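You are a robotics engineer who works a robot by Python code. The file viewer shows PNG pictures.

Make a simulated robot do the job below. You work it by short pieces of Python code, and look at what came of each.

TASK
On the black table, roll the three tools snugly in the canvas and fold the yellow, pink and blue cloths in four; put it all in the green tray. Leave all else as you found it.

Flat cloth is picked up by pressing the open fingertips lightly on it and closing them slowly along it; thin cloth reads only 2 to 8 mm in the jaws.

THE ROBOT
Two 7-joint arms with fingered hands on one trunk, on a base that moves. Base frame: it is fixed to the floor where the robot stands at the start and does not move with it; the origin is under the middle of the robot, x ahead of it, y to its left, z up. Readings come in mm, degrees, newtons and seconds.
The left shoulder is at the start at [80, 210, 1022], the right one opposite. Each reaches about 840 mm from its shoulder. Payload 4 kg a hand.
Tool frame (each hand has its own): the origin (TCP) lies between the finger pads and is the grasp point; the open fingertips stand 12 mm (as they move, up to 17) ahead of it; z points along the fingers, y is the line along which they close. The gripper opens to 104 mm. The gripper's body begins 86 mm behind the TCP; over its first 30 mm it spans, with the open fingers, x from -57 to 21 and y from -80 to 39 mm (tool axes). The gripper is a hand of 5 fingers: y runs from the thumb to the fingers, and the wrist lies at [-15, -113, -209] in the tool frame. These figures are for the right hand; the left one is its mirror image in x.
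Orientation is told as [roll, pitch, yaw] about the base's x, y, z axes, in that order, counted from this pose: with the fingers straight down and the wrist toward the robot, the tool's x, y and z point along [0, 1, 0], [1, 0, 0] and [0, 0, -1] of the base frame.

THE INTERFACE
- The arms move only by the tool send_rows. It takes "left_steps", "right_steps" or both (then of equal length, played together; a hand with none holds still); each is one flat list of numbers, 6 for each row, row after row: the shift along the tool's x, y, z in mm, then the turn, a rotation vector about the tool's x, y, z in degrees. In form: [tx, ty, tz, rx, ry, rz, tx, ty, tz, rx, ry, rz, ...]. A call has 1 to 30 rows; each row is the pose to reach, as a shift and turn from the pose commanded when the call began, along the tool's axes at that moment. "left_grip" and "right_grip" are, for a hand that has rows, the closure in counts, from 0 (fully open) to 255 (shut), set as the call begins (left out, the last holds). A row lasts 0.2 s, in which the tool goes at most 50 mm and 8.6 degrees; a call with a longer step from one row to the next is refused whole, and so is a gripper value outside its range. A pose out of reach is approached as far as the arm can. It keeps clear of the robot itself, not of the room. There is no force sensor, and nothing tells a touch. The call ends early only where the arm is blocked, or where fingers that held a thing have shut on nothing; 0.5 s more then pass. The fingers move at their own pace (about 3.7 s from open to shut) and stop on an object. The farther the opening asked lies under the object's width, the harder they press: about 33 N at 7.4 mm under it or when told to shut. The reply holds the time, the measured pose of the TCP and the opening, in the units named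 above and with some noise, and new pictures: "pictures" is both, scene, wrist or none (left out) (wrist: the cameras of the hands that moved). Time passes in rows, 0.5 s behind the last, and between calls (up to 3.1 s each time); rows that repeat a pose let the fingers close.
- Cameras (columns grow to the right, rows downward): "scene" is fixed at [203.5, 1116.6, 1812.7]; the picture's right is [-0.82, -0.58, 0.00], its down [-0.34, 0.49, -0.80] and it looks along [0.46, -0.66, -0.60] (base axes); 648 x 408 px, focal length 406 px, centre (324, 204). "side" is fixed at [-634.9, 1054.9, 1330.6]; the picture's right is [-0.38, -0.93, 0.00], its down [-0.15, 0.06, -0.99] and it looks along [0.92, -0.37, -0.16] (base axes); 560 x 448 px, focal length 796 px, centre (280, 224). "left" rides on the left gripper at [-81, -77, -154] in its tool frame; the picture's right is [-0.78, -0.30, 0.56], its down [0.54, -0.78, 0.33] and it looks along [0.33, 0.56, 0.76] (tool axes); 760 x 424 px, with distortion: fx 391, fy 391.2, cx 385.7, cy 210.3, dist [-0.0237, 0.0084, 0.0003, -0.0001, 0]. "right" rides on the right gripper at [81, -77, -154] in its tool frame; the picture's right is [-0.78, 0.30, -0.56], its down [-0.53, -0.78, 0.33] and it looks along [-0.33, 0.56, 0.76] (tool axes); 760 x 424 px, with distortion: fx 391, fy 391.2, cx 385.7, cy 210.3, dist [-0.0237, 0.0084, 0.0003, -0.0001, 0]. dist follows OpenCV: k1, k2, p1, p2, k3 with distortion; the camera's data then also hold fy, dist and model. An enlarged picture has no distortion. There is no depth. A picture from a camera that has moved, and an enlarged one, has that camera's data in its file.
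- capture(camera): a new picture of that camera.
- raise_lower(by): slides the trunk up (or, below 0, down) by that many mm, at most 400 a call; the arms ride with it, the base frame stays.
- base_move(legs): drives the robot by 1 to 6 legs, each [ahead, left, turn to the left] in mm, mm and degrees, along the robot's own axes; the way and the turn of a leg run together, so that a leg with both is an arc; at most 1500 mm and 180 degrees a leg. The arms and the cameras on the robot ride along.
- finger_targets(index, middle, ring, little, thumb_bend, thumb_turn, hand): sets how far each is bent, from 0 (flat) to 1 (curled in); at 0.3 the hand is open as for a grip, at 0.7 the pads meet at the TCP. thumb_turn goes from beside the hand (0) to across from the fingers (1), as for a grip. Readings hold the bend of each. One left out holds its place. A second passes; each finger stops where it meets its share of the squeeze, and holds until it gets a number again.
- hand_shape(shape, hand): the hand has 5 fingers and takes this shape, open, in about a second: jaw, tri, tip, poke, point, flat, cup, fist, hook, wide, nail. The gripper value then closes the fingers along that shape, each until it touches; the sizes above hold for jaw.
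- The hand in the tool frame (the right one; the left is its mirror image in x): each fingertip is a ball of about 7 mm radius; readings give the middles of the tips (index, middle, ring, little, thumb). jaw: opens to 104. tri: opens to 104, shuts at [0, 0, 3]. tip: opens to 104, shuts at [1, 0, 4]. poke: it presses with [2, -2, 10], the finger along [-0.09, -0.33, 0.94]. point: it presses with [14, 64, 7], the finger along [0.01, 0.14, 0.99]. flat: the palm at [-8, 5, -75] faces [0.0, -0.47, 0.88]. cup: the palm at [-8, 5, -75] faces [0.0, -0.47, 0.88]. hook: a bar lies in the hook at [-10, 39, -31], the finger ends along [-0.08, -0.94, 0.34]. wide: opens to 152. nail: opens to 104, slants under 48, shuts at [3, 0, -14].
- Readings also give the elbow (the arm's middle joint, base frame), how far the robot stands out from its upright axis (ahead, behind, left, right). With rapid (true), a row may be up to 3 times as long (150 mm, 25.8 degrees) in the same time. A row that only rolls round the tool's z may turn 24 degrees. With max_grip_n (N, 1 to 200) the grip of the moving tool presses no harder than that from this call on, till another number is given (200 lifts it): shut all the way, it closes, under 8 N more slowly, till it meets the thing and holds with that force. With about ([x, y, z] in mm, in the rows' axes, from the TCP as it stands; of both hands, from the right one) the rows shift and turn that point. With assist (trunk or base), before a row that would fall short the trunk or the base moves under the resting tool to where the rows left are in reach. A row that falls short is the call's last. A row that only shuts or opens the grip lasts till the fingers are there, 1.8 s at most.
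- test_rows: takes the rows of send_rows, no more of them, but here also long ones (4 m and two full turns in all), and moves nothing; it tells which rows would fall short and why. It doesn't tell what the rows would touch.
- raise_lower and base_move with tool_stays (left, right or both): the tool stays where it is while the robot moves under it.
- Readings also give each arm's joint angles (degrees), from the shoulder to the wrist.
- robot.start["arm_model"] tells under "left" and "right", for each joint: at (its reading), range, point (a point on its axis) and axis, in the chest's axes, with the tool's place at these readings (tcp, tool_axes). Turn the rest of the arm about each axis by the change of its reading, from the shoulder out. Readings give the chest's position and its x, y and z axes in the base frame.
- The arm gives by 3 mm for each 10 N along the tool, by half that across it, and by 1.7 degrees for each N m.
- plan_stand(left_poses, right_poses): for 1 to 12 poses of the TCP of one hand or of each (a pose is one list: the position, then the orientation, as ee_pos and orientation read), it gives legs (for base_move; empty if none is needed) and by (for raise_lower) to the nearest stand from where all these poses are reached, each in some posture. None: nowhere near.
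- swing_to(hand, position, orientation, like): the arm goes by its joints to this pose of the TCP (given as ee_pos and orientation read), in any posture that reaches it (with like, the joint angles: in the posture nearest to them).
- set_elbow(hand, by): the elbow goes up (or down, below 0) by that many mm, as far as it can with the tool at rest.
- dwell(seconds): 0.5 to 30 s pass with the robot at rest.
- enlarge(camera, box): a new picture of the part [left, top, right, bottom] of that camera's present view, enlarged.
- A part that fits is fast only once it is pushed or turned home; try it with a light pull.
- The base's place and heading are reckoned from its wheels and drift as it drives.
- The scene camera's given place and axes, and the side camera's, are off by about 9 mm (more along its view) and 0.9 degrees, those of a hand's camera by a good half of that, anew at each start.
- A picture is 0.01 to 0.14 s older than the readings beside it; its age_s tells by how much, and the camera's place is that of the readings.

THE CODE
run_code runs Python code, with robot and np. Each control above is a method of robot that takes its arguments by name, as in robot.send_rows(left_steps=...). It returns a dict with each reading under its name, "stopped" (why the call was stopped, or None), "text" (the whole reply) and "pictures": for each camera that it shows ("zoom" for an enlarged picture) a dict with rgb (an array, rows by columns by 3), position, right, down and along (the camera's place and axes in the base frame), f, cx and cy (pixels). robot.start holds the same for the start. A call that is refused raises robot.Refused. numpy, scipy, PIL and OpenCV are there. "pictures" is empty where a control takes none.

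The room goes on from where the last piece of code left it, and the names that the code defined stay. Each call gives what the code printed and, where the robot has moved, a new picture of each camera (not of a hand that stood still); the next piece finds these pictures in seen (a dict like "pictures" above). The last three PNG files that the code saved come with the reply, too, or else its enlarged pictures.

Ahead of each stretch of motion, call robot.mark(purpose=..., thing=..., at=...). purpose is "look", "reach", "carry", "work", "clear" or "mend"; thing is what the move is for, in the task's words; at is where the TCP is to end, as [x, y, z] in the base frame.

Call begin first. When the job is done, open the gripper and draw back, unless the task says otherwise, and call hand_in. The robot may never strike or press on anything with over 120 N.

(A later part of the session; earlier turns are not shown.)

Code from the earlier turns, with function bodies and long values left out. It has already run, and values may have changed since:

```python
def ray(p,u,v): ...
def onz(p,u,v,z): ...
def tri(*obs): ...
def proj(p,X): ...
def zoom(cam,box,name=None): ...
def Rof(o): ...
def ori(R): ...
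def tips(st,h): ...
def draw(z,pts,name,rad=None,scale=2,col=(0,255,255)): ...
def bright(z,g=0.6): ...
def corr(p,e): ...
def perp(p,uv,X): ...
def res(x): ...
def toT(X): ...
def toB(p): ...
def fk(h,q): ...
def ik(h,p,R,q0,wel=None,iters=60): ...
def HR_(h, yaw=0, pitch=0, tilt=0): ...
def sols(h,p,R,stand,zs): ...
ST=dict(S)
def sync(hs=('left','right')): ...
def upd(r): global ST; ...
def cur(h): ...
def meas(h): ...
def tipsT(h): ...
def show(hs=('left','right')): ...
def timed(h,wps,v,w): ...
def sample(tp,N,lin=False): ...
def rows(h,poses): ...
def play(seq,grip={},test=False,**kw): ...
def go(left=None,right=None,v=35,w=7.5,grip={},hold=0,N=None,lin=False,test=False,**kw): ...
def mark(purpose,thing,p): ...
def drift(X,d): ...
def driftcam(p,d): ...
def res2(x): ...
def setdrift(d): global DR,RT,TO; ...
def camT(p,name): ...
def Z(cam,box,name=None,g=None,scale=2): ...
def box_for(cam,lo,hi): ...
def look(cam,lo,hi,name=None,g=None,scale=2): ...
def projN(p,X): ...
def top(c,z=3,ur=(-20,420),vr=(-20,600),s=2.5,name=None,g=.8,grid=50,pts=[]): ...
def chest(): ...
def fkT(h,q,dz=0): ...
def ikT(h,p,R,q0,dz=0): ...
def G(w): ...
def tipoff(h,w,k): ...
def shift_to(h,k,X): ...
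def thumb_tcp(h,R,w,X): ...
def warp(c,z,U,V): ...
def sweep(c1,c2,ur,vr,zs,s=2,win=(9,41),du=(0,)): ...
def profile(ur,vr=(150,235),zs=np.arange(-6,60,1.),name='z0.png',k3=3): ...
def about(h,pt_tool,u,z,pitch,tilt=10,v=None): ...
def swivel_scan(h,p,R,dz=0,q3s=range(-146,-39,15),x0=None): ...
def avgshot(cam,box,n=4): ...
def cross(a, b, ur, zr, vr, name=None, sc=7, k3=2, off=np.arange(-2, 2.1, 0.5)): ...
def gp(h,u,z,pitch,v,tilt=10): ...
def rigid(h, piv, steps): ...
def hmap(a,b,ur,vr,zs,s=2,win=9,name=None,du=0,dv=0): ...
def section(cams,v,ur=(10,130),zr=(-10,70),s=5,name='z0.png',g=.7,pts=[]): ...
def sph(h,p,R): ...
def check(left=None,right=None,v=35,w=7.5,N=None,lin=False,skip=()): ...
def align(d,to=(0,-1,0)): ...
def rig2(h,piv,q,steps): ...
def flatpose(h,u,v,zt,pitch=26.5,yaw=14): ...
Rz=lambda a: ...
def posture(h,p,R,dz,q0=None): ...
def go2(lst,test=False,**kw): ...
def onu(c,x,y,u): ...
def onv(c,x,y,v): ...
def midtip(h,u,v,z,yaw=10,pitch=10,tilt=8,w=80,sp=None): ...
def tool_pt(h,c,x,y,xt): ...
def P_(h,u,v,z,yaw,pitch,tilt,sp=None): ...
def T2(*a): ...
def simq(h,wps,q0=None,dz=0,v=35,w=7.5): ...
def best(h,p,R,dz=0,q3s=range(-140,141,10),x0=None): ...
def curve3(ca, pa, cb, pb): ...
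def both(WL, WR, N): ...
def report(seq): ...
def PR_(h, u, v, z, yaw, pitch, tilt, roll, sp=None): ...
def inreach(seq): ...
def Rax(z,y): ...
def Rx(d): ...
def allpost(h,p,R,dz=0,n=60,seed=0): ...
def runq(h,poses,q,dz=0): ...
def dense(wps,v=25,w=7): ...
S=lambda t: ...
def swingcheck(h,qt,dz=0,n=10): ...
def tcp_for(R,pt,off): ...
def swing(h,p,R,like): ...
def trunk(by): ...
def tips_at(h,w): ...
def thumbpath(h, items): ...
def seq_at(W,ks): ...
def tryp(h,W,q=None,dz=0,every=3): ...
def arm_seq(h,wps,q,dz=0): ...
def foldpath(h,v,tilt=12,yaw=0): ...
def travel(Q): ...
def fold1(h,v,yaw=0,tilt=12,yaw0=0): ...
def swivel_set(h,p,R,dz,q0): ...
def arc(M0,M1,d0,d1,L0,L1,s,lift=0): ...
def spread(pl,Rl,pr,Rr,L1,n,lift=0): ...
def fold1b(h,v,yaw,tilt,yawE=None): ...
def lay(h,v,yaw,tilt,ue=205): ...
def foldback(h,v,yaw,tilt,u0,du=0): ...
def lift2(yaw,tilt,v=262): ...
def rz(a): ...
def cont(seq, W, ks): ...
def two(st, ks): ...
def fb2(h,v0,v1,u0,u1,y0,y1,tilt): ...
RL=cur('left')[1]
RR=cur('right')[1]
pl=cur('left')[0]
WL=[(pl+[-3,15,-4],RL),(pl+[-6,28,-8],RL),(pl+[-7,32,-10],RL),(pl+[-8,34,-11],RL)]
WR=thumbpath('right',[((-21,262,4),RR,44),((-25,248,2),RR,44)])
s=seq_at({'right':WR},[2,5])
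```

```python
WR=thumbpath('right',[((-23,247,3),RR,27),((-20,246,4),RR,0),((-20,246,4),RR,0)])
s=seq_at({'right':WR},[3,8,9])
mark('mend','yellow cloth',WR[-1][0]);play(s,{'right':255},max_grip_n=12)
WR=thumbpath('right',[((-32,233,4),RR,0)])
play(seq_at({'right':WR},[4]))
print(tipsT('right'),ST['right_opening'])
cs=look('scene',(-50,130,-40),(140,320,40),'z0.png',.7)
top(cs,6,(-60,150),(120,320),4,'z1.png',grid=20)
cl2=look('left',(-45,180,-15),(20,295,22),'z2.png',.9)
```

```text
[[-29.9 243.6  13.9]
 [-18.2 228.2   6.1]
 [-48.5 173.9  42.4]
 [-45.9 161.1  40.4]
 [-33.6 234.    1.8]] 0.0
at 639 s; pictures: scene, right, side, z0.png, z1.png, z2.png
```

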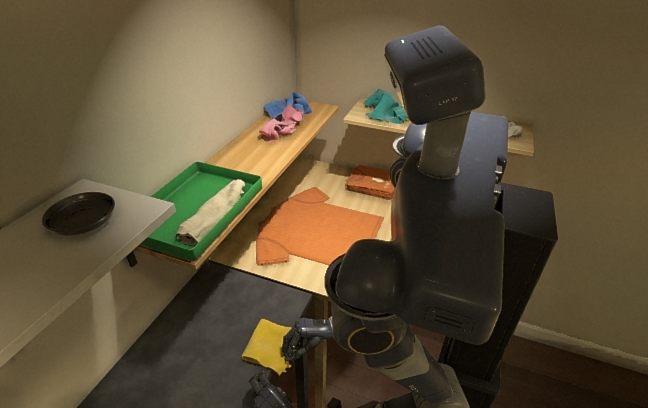

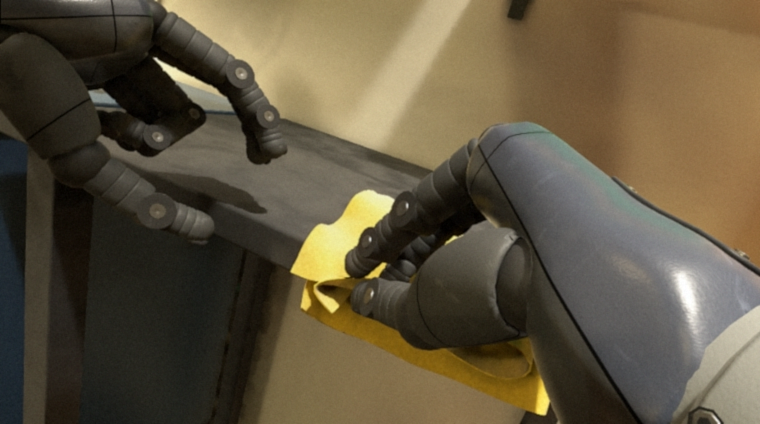

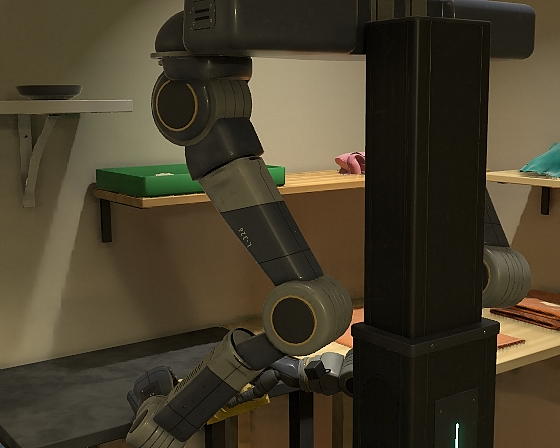

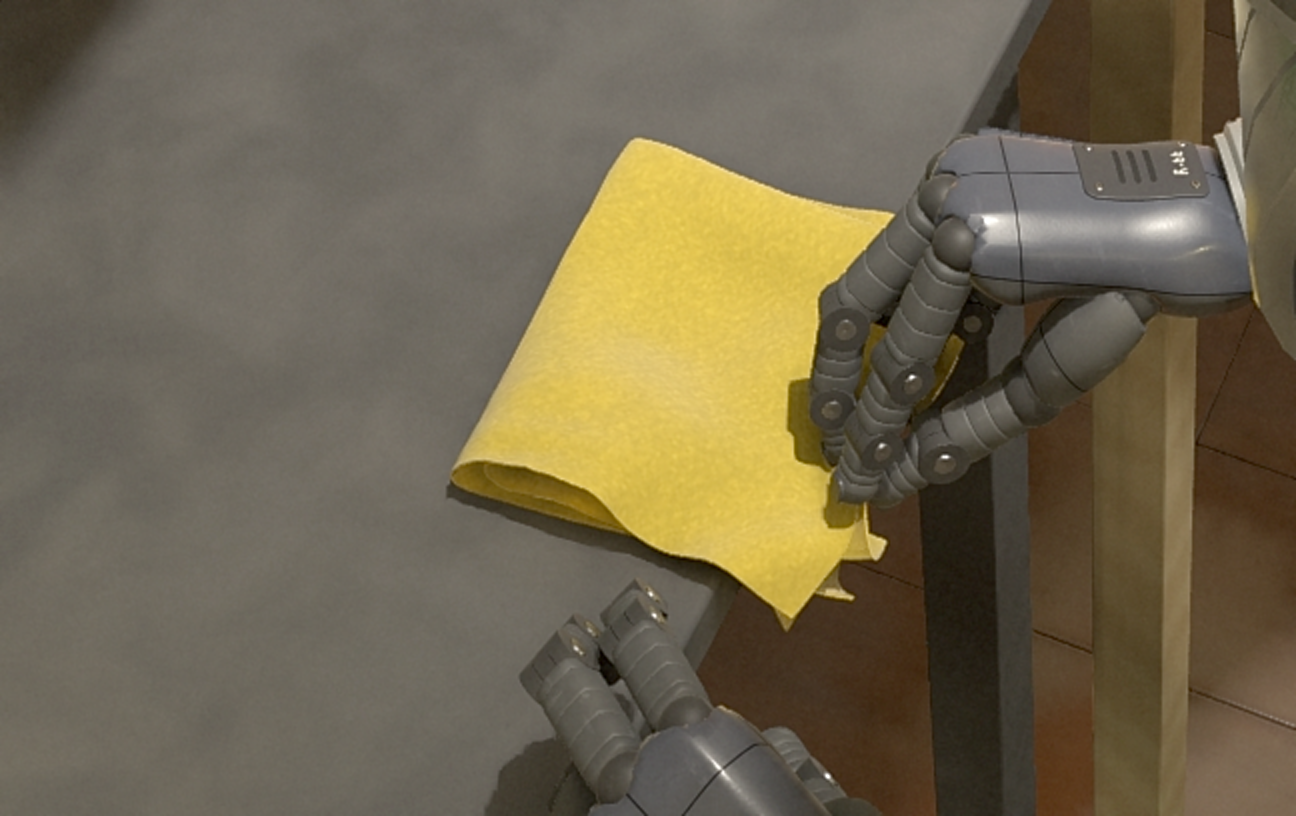

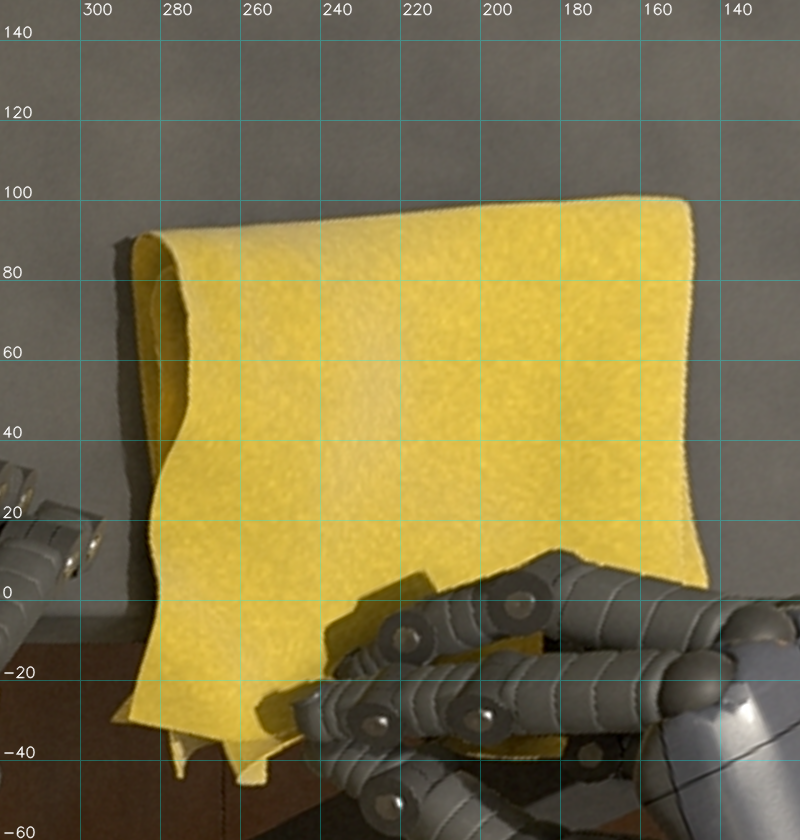

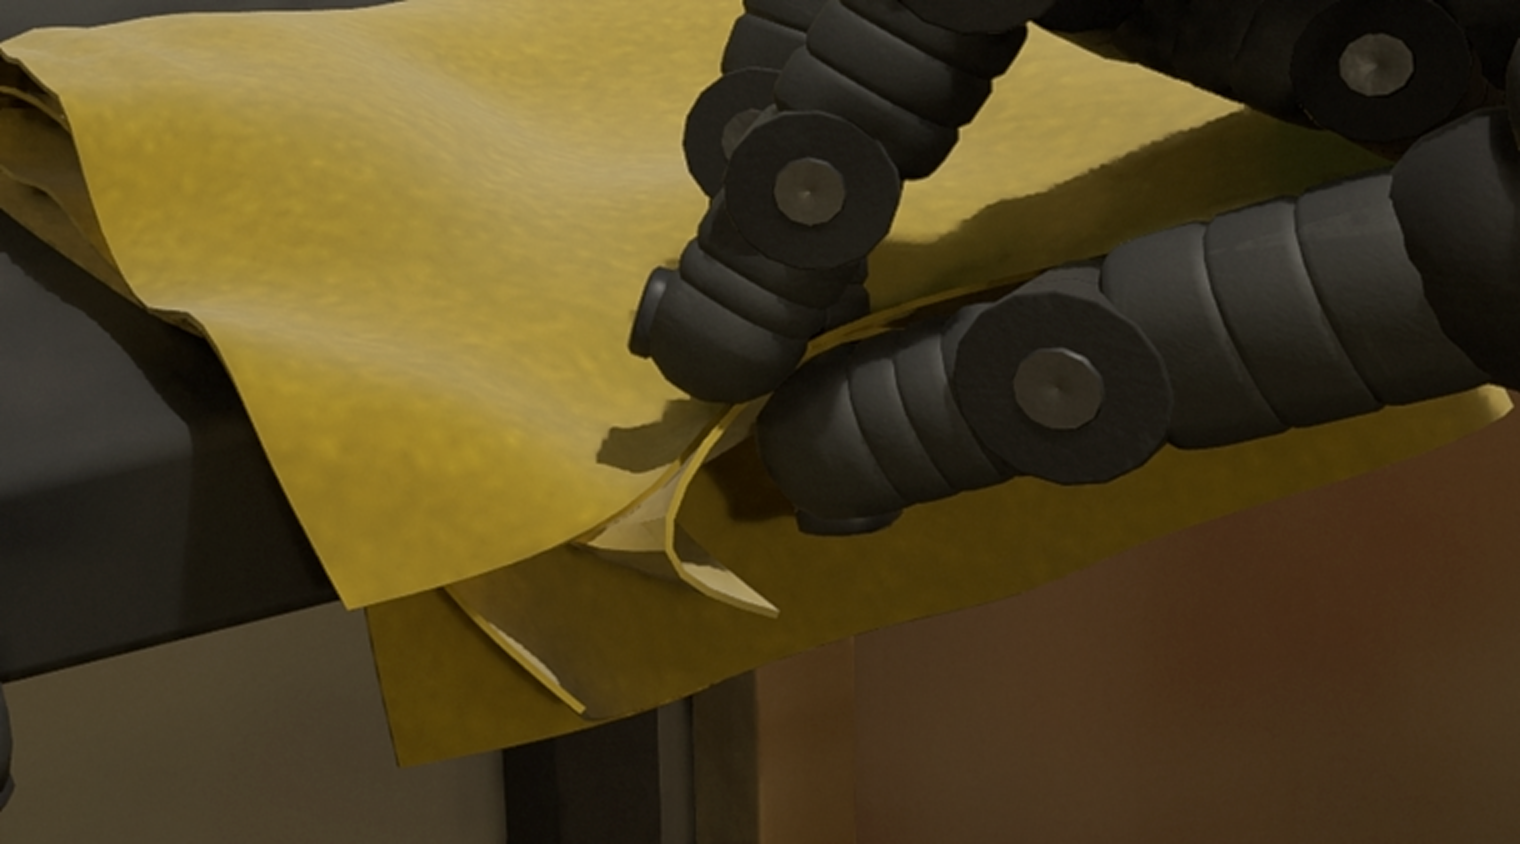

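```python
cr2=look('right',(-45,135,-35),(5,295,22),'z0.png',.9)
cl2=look('left',(-45,135,-35),(10,295,22),'z1.png',.9)
cd2=look('side',(-45,130,-40),(10,290,22),'z2.png',.8)
```

```text
at 639 s; pictures: z0.png, z1.png, z2.png
```

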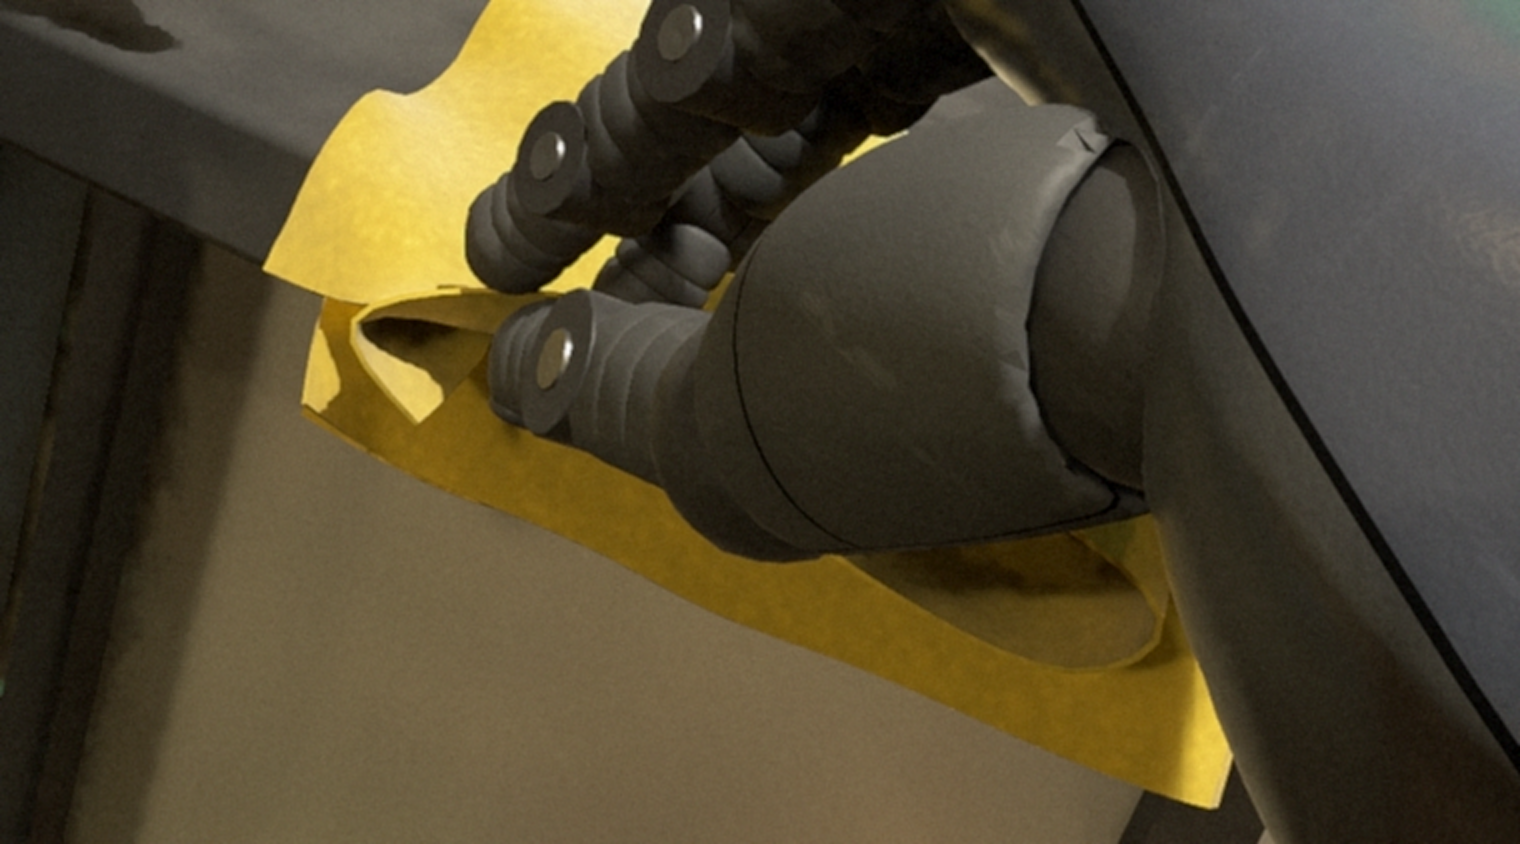

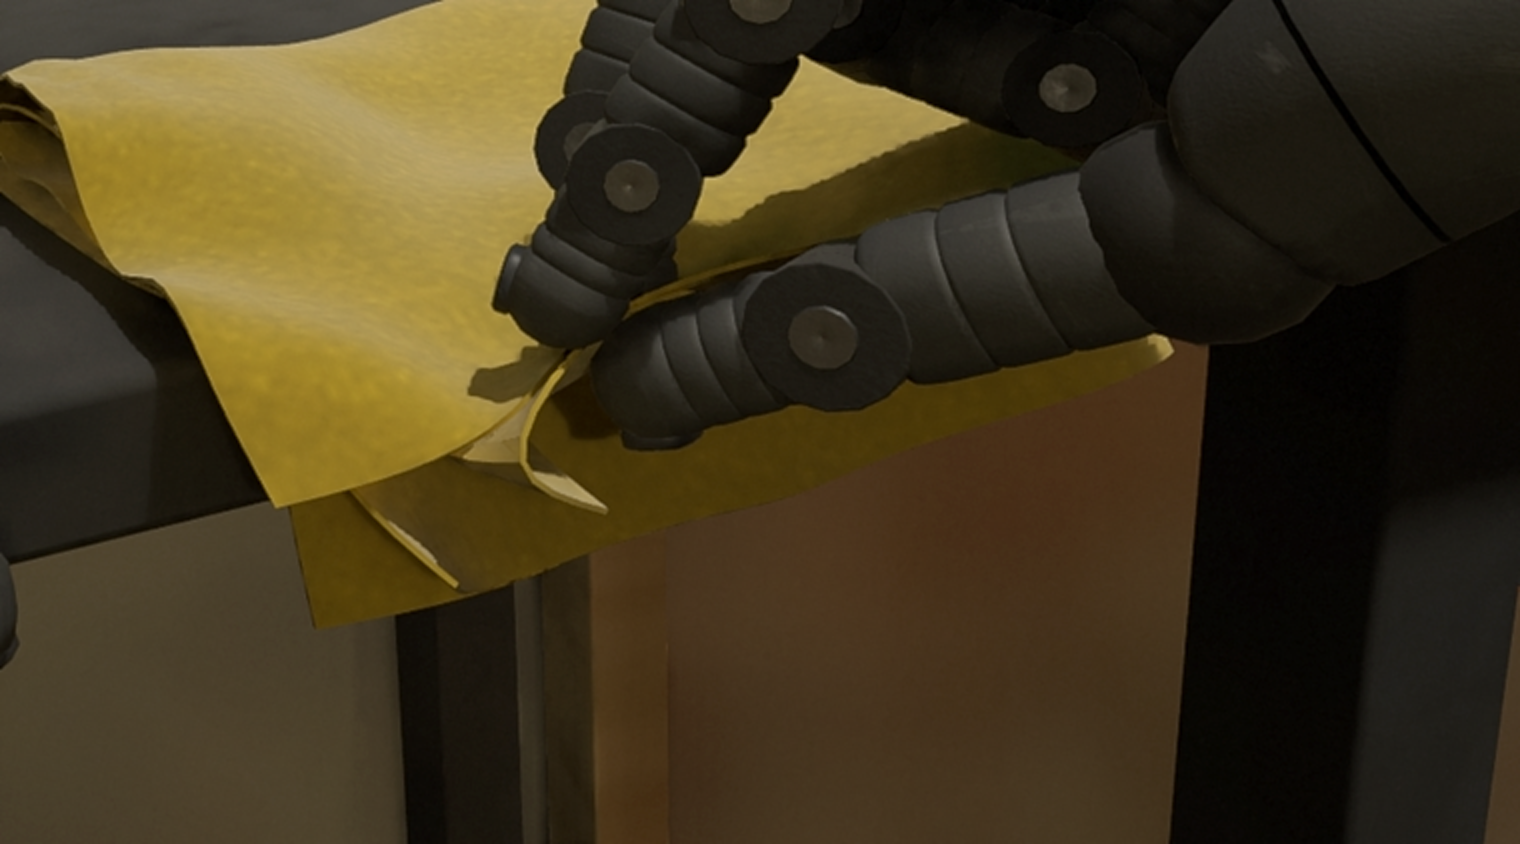

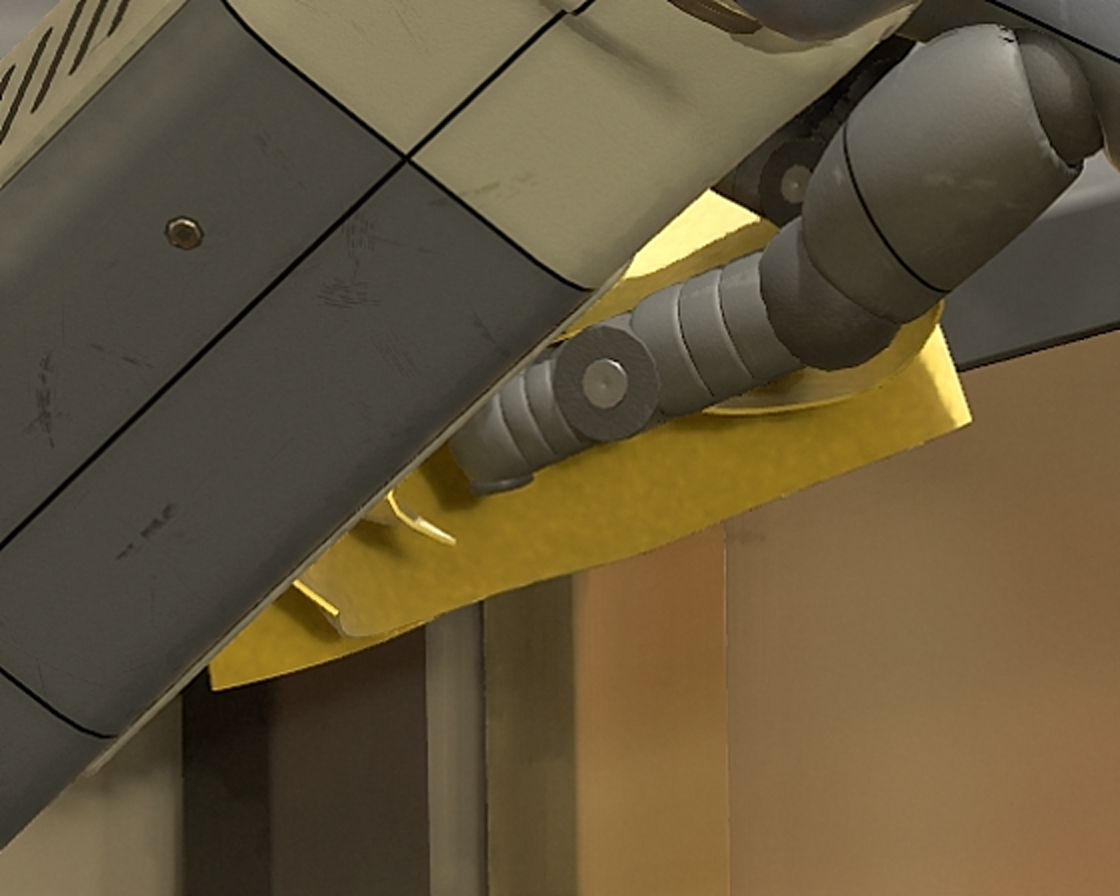

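```python
print('low right',T2((cr2,1217,808),(cl2,1172,352),(cd2,971,421)))
print('L2 left',T2((cr2,303,405),(cl2,458,587),(cd2,340,615)))
print('L1 left',T2((cl2,316,628),(cd2,212,690)))
print('L3 corner',T2((cr2,418,424),(cl2,606,511),(cd2,455,543)))
print('L4 corner',T2((cr2,264,268),(cl2,275,507)))
print('top right apex',T2((cr2,1160,620),(cd2,938,315)))
print(np.array(curve3(cr2,[(450,495),(600,555),(740,622),(900,688),(1050,748)],cd2,[(212,690),(330,660),(420,625),(560,578),(700,530),(850,472),(971,421)])))
```

```text
low right (array([-16.5, 139. , -24.6]), [1.0, 1.3, 1.4])
L2 left (array([-36.9, 263.6, -17.5]), [0.4, 1.9, 1.7])
L1 left (array([-14.8, 271.9, -34.3]), [1.4, 1.4])
L3 corner (array([-39.9, 246. , -10.1]), [0.5, 1.8, 1.7])
L4 corner (array([-23. , 281.4,  -9.5]), [0.5, 0.5])
top right apex (array([-37.3, 158.3,   4.8]), [1.4, 1.4])
[[-20.9 245.8 -31.7   0. ]
 [-17.7 223.1 -31.8   0. ]
 [-22.2 201.5 -28.2   0. ]
 [-22.2 179.8 -26.4   0. ]
 [-22.3 160.8 -24.5   0. ]]
at 639 s; pictures: none, as the robot has not moved
```

```python
WR=thumbpath('right',[((-31,224,9),RR,0)])
mark('mend','yellow cloth',WR[-1][0]);play(seq_at({'right':WR},[2]))
RR2=HR_('right',10,50,29);RL2=HR_('left',-2,52,39)
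WR=thumbpath('right',[((-32,224,8),RR,16),((-56,214,4),RR,33),((-58,184,-22),HR_('right',11,46,29),55),((-42,170,-42),RR2,68)])
pl=cur('left')[0];tl=tipsT('left')[4]
WL=thumbpath('left',[(tl+[-1,-2,-2],RL,60),(tl+[-3,-10,-10],HR_('left',-3,44,40),76),((-48,285,-32),HR_('left',-2,49,39),80),((-42,250,-52),RL2,80)])
s=seq_at({'left':WL,'right':WR},[3,6,10,14]);report(s)
if inreach(s):
    mark('reach','yellow cloth',WR[-1][0]);play(s,{'left':G(80),'right':G(68)})
show();print(tipsT('left'),tipsT('right'))
cs=look('scene',(-50,130,-40),(140,320,40),'z0.png',.7)
cr2=look('right',(-45,135,-35),(5,295,22),'z1.png',.9)
cl2=look('left',(-45,135,-35),(10,295,22),'z2.png',.9)
```

```text
rows 14 span 80 108 {'hands': (61, 13, (12, 12)), 'ltable': (-1, 13, 8), 'rtable': (4, 13, 8)}
left t 642.7 pos [-14.  253.1 -13. ] err [ 0.4  0.2 -0.3] rot err [0.1 0.  0.1] open 83.8 elbow [-368.  353.  246.] q [  32.  -19.  -14.   47.  129.  -73. -138.]
right t 642.7 pos [-17.  172.3  -7.3] err [ 0.2 -0.6  0.8] rot err [ 0.2 -0.1  0.1] open 69.0 elbow [-391.   21.  252.] q [  15.  -22.  -10.   57.  136.  -62. -142.]
[[ 13.9 244.4  26.9]
 [ 21.9 258.9  19. ]
 [-41.2 306.2  -1.4]
 [-41.  319.4  -3.4]
 [-42.  250.5 -52.3]] [[  6.1 185.7  25.2]
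 [ 16.7 171.4  20.1]
 [-40.  118.5  10.6]
 [-38.5 105.5  10.5]
 [-42.2 169.6 -41.8]]
at 643 s; pictures: scene, right, left, side, z0.png, z1.png, z2.png
```

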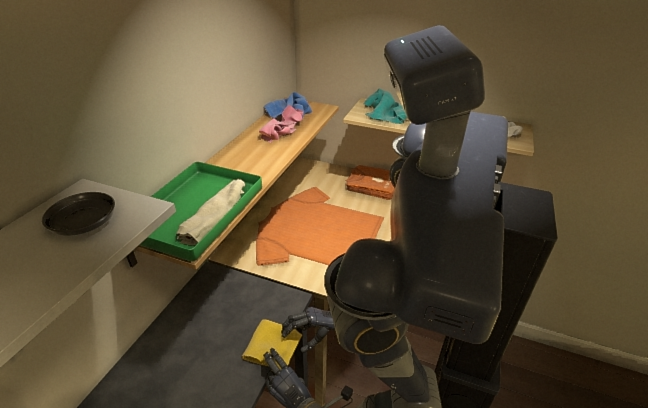

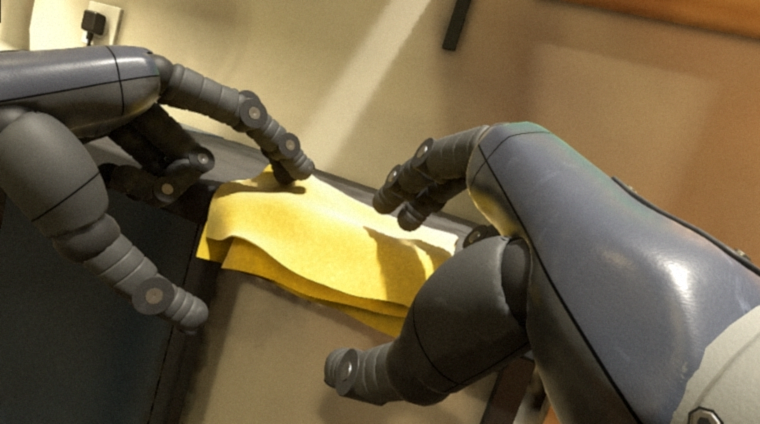

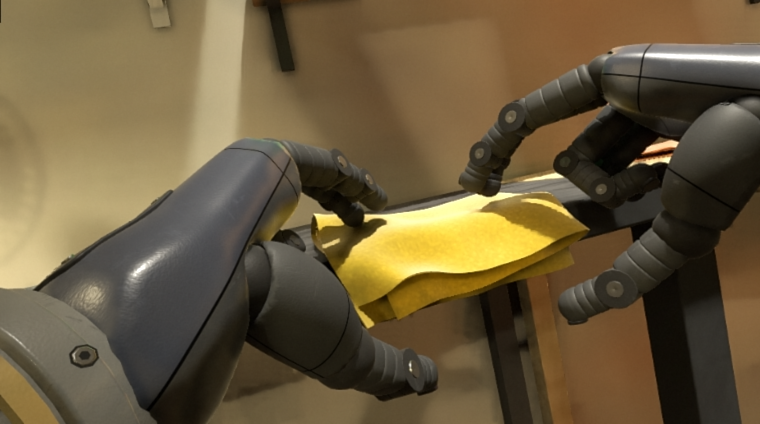

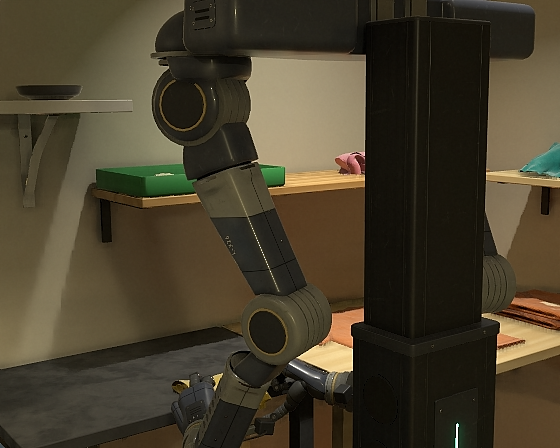

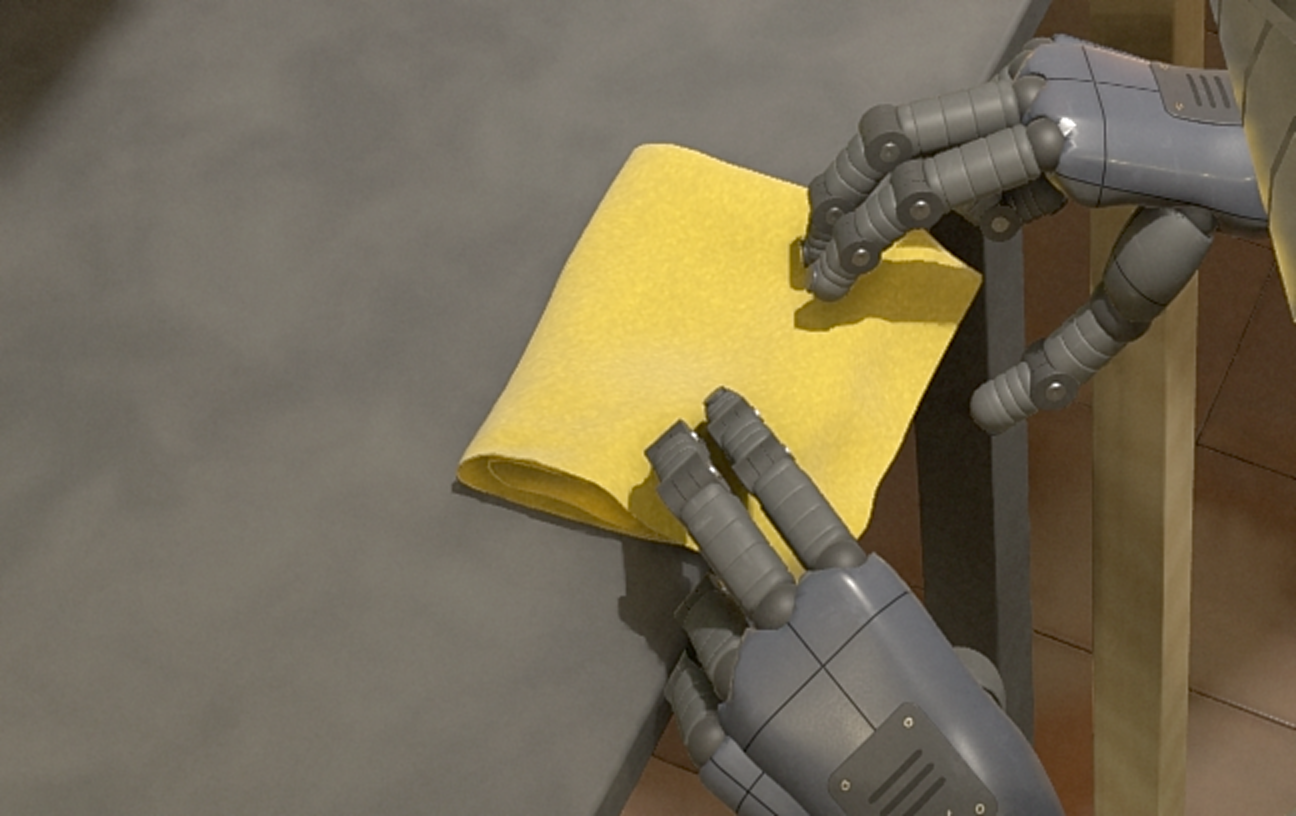

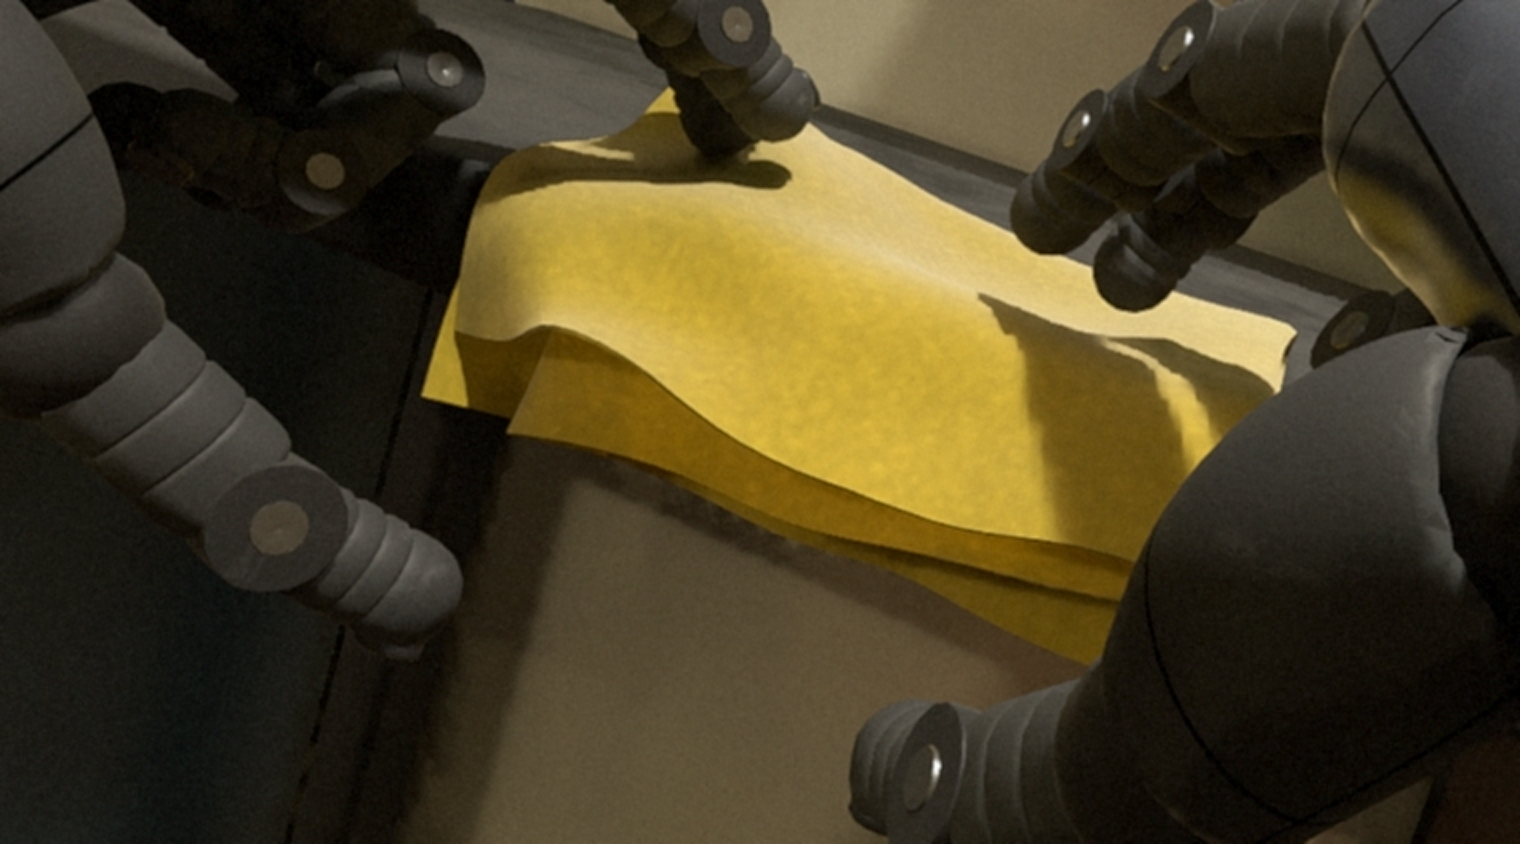

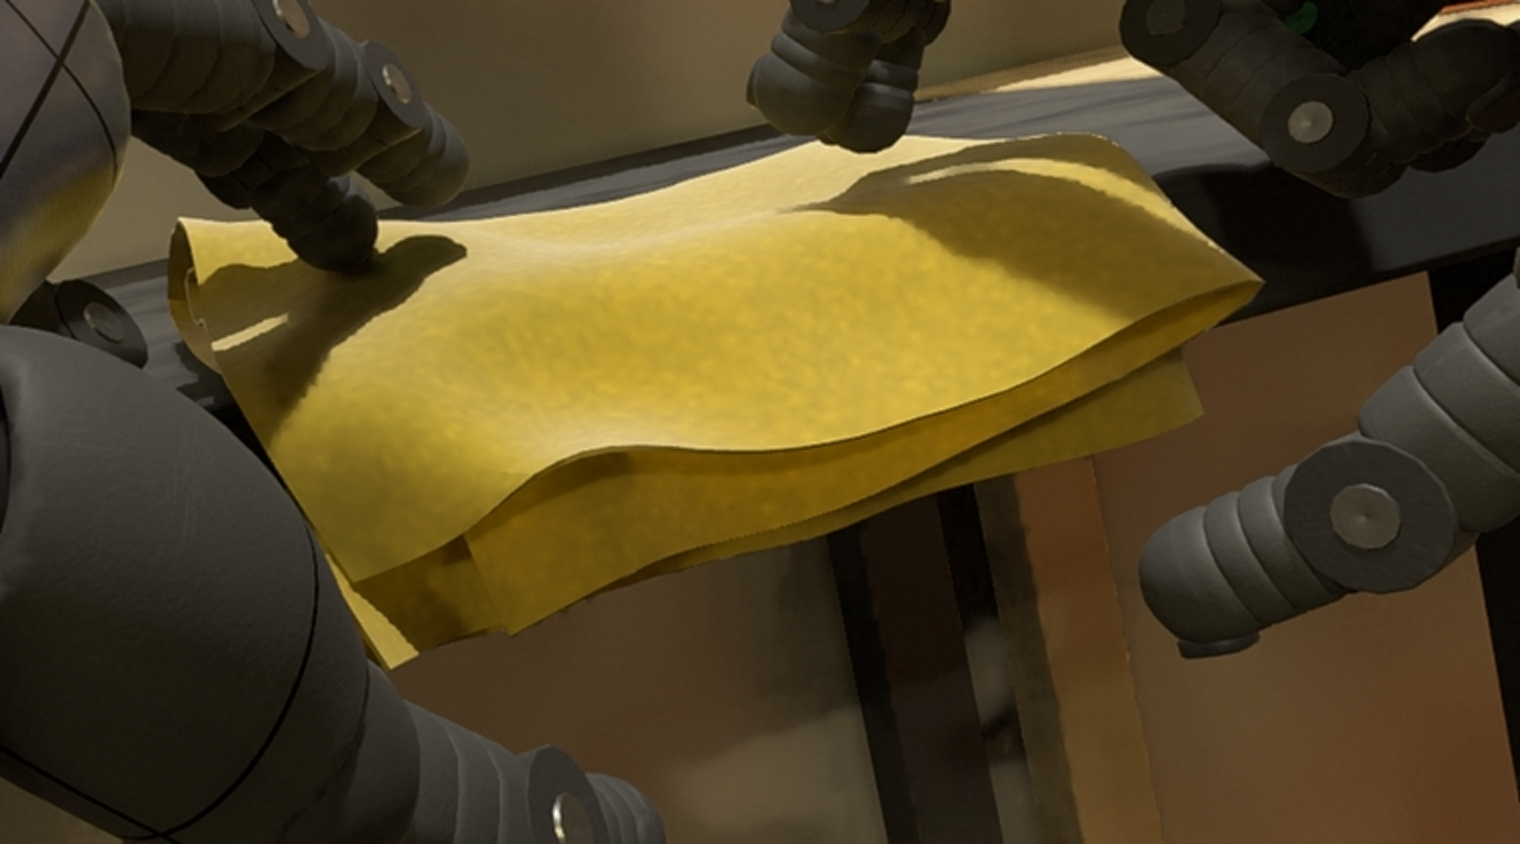

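```python
print('L2 left',T2((cl2,390,668),(cr2,422,397)),'L3',T2((cl2,512,635),(cr2,508,432)),'L4',T2((cl2,355,581),(cr2,456,332)))
print('low right',[onv(cl2,1203/2,413/2,v).round(1) for v in (139,143)],'top right',T2((cl2,1263,283),(cs,980,273)))
print('hem mid',[onu(cl2,640/2,580/2,u).round(1) for u in (-12,-20)],[onu(cl2,1000/2,478/2,u).round(1) for u in (-12,-20)])
RL3=HR_('left',6,50,18);RR3=HR_('right',10,50,24)
WL=thumbpath('left',[((-32,248,-52),HR_('left',3,51,26),80),((-5,247,-47),RL3,80)])
WR=thumbpath('right',[((-32,170,-43),HR_('right',10,50,26),68),((-8,170,-39),RR3,68)])
s=seq_at({'left':WL,'right':WR},[3,6]);report(s);print(inreach(s))
for h in s:
    S=sph(h,*s[h][-1]);print(h,S[0][8].round(),S[1][8])
```

```text
L2 left (array([-23.8, 267.6, -31.5]), [0.1, 0.1]) L3 (array([-22.3, 252.1, -32. ]), [0.0, 0.0]) L4 (array([-18. , 269.1, -21.8]), [0.1, 0.1])
low right [array([ -1. , 139. , -35.1]), array([ -6.7, 143. , -33.2])] top right (array([-27.2, 143.7, -11.5]), [1.4, 1.4])
hem mid [array([-12. , 232.2, -33.1]), array([-20. , 234.2, -30.4])] [array([-12. , 179.2, -32.7]), array([-20. , 183.4, -30. ])]
rows 6 span 72 78 {'hands': (34, 5, (0, 0)), 'ltable': (-2, 3, 8), 'rtable': (0, 3, 8)}
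True
left [ 10. 295.  27.] 24.0
right [ 12. 119.  27.] 24.0
at 643 s; pictures: scene, side
```

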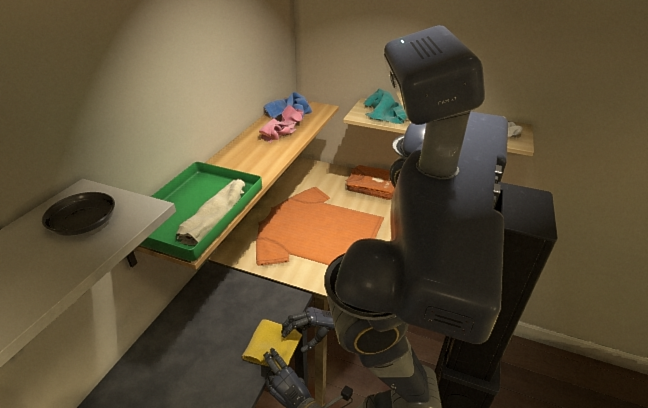

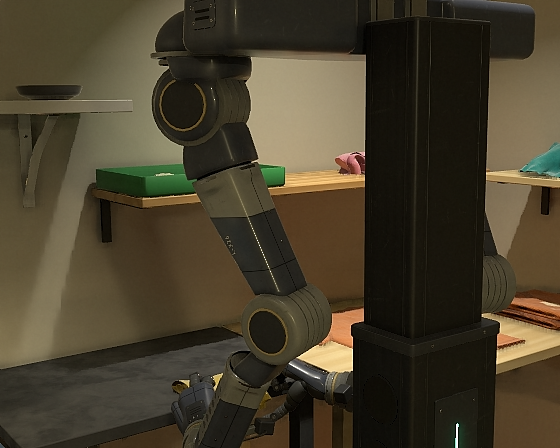

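```python
RL3=HR_('left',6,50,18);RR3=HR_('right',10,50,18)
vl,vr=248,170
WL=thumbpath('left',[((-34,249,-52),HR_('left',5,51,22),82),((2,vl,-47.5),RL3,82)])
WR=thumbpath('right',[((-34,170,-50),HR_('right',10,50,20),80),((2,vr,-47.5),RR3,82)])
s=seq_at({'left':WL,'right':WR},[3,6]);report(s)
arcp=[((-3,-42.5),71),((-11,-37),60),((-17,-27),49),((-20,-14),38),((-20,-3),30)]
s2=cont({h:[s[h][-1]] for h in s},{'left':thumbpath('left',[((u,vl,z),RL3,w) for (u,z),w in arcp]),'right':thumbpath('right',[((u,vr,z),RR3,w) for (u,z),w in arcp])},[2,4,6,8,10]);s2={h:x[1:] for h,x in s2.items()};report(s2)
if inreach({h:s[h]+s2[h] for h in s}):
    mark('reach','yellow cloth',s2['left'][-1][0]);play(s,{'left':G(80),'right':G(80)})
    print(tipsT('left'),tipsT('right'))
    cr1=look('right',(-45,135,-45),(5,295,22),'z0.png',.9)
    play(s2,{'left':G(30),'right':G(30)})
show();print(tipsT('left'),tipsT('right'))
cr2=look('right',(-45,135,-25),(5,295,22),'z1.png',.9)
cl2=look('left',(-45,135,-25),(10,295,22),'z2.png',.9)
```

```text
rows 6 span 72 77 {'hands': (16, 5, (0, 0)), 'ltable': (1, 0, 8), 'rtable': (1, 3, 8)}
rows 10 span 72 76 {'hands': (16, 0, (0, 0)), 'ltable': (4, 0, 8), 'rtable': (4, 0, 8)}
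[[ 61.8 232.9  29.1]
 [ 67.4 249.7  24.6]
 [ -2.4 290.8  15.9]
 [ -4.  304.1  17. ]
 [  2.5 248.4 -46.3]] [[ 59.5 189.2  27.3]
 [ 66.7 174.1  24. ]
 [ -0.3 127.   15.7]
 [ -0.8 114.   17.2]
 [  2.2 170.3 -46.7]]
STOPPED stopped in row 9 (right hand): the held thing left the tool; the commanded pose is now the measured one
t: 647.6
left_ee_pos: [654.3, 644.9, 811.6]
left_orientation: [-18.2, -50.1, 7.6]
left_opening: 16.0
left_shape: tri
left_bend: [0.67, 0.67, 0.99, 1.0, 0.62, 1.0]
left_fingertips: [[-8.2, 11.1, 4.1], [9.6, 12.2, 2.7], [25.1, -7.1, -60.6], [36.2, -6.4, -68.4], [0.1, -17.1, 1.9]]
left_joint angles: [66.7, -37.2, -15.1, 66.4, 97.6, -73.8, -140.3]
left_elbow: [326.0, 552.0, 1095.0]
right_ee_pos: [672.0, 571.4, 811.9]
right_orientation: [18.0, -50.0, 23.6]
right_opening: 28.2
right_shape: tri
right_bend: [0.58, 0.58, 0.96, 0.97, 0.59, 1.0]
right_fingertips: [[9.4, 23.5, 3.9], [-8.7, 21.8, 3.1], [-2
Traceback (most recent call last):
  File "code370", line 12, in <module>
    play(s2,{'left':G(30),'right':G(30)})
    ~~~~^^^^^^^^^^^^^^^^^^^^^^^^^^^^^^^^^
  File "code10", line 42, in play
    if r['stopped']: print(r['text'][:600]);sync(seq.keys());raise RuntimeError('stopped')
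                                                             ^^^^^^^^^^^^^^^^^^^^^^^^^^^^^
RuntimeError: stopped
at 648 s; pictures: scene, right, left, side, z0.png
```

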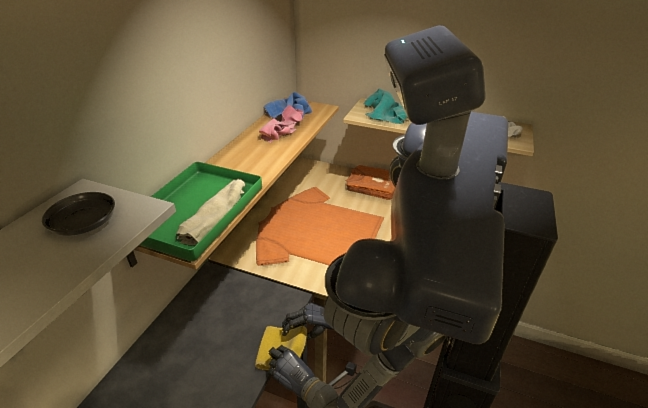

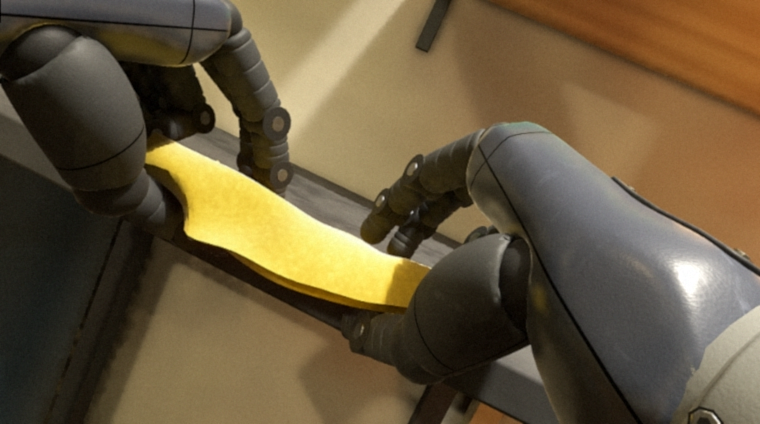

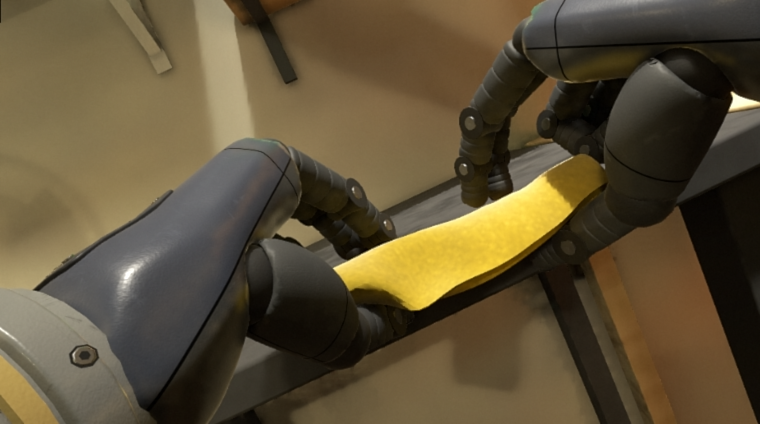

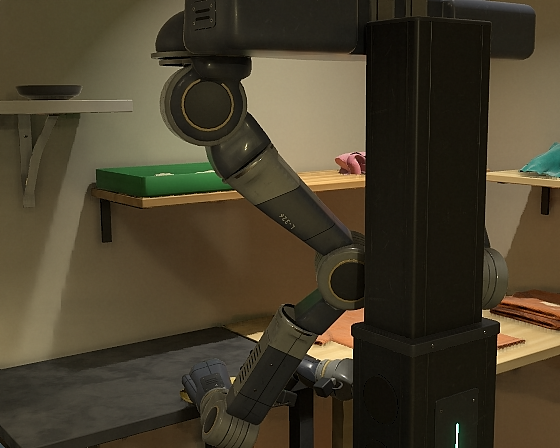

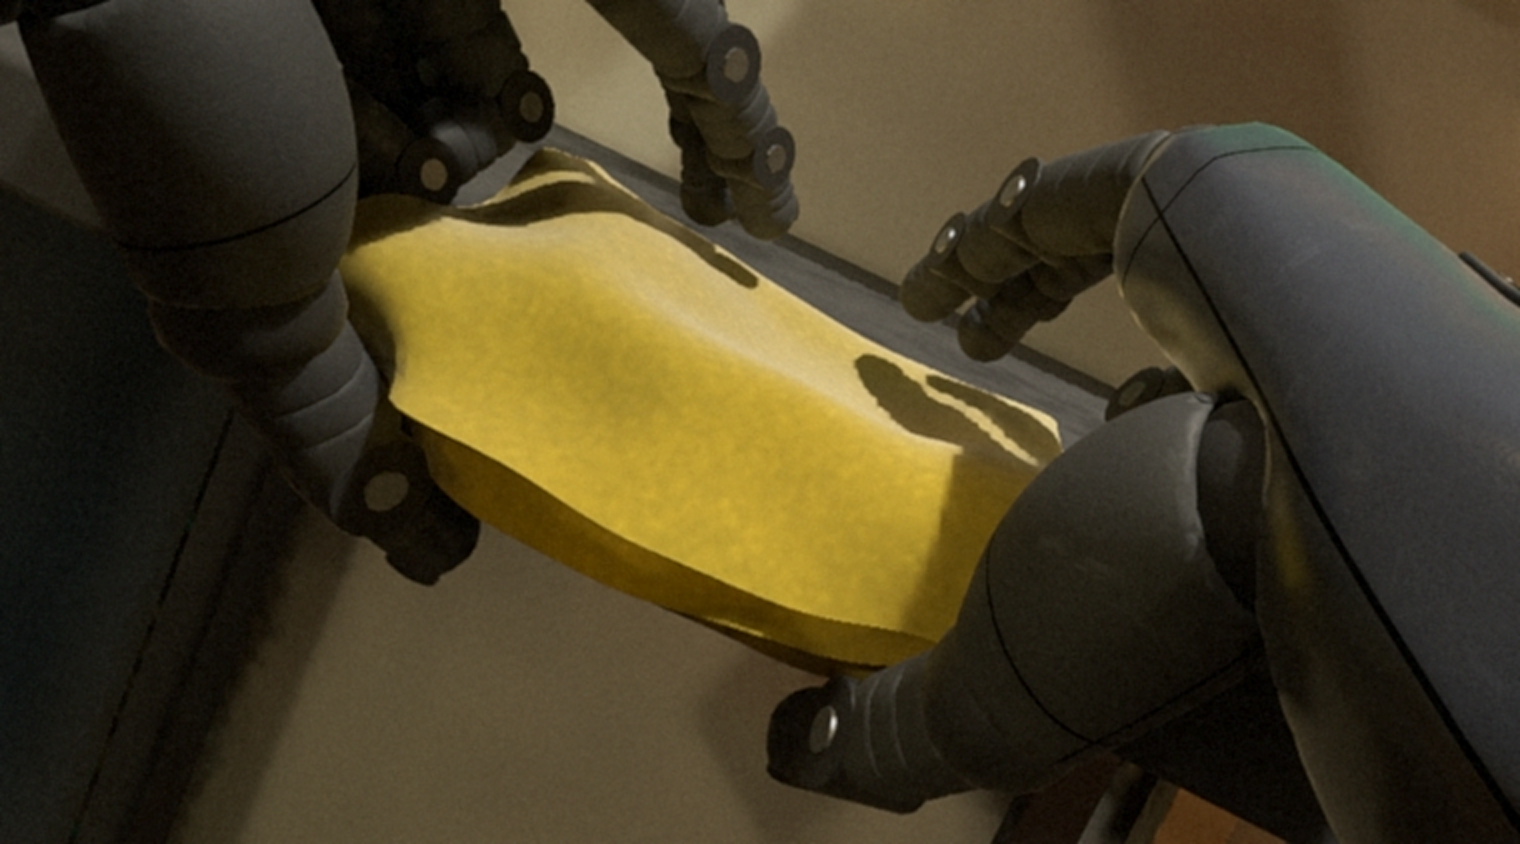

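```python
show();print(tipsT('left'),tipsT('right'))
cs=look('scene',(-70,130,-40),(120,320,40),'z0.png',.7)
cr2=look('right',(-55,135,-25),(5,295,22),'z1.png',.9)
cl2=look('left',(-55,135,-25),(10,295,22),'z2.png',.9)
```

```text
left t 647.6 pos [ -6.8 247.1  11.6] err [0. 0. 0.] rot err [0. 0. 0.] open 16.0 elbow [-348.  234.  295.] q [  67.  -37.  -15.   66.   98.  -74. -140.]
right t 647.6 pos [ -6.9 171.5  11.9] err [0. 0. 0.] rot err [0. 0. 0.] open 28.2 elbow [-413.   67.  273.] q [  29.  -30.  -18.   67.  133.  -55. -149.]
[[  0.4 237.2  19.3]
 [  6.1 254.1  17.4]
 [-44.8 294.1  38.1]
 [-46.  307.3  41.1]
 [-16.3 247.6  -2.7]] [[  6.8 184.2  29.4]
 [ 12.4 167.5  25. ]
 [-37.9 124.3  35.6]
 [-39.4 111.7  37.7]
 [-18.4 170.   -7.3]]
at 648 s; pictures: z0.png, z1.png, z2.png
```

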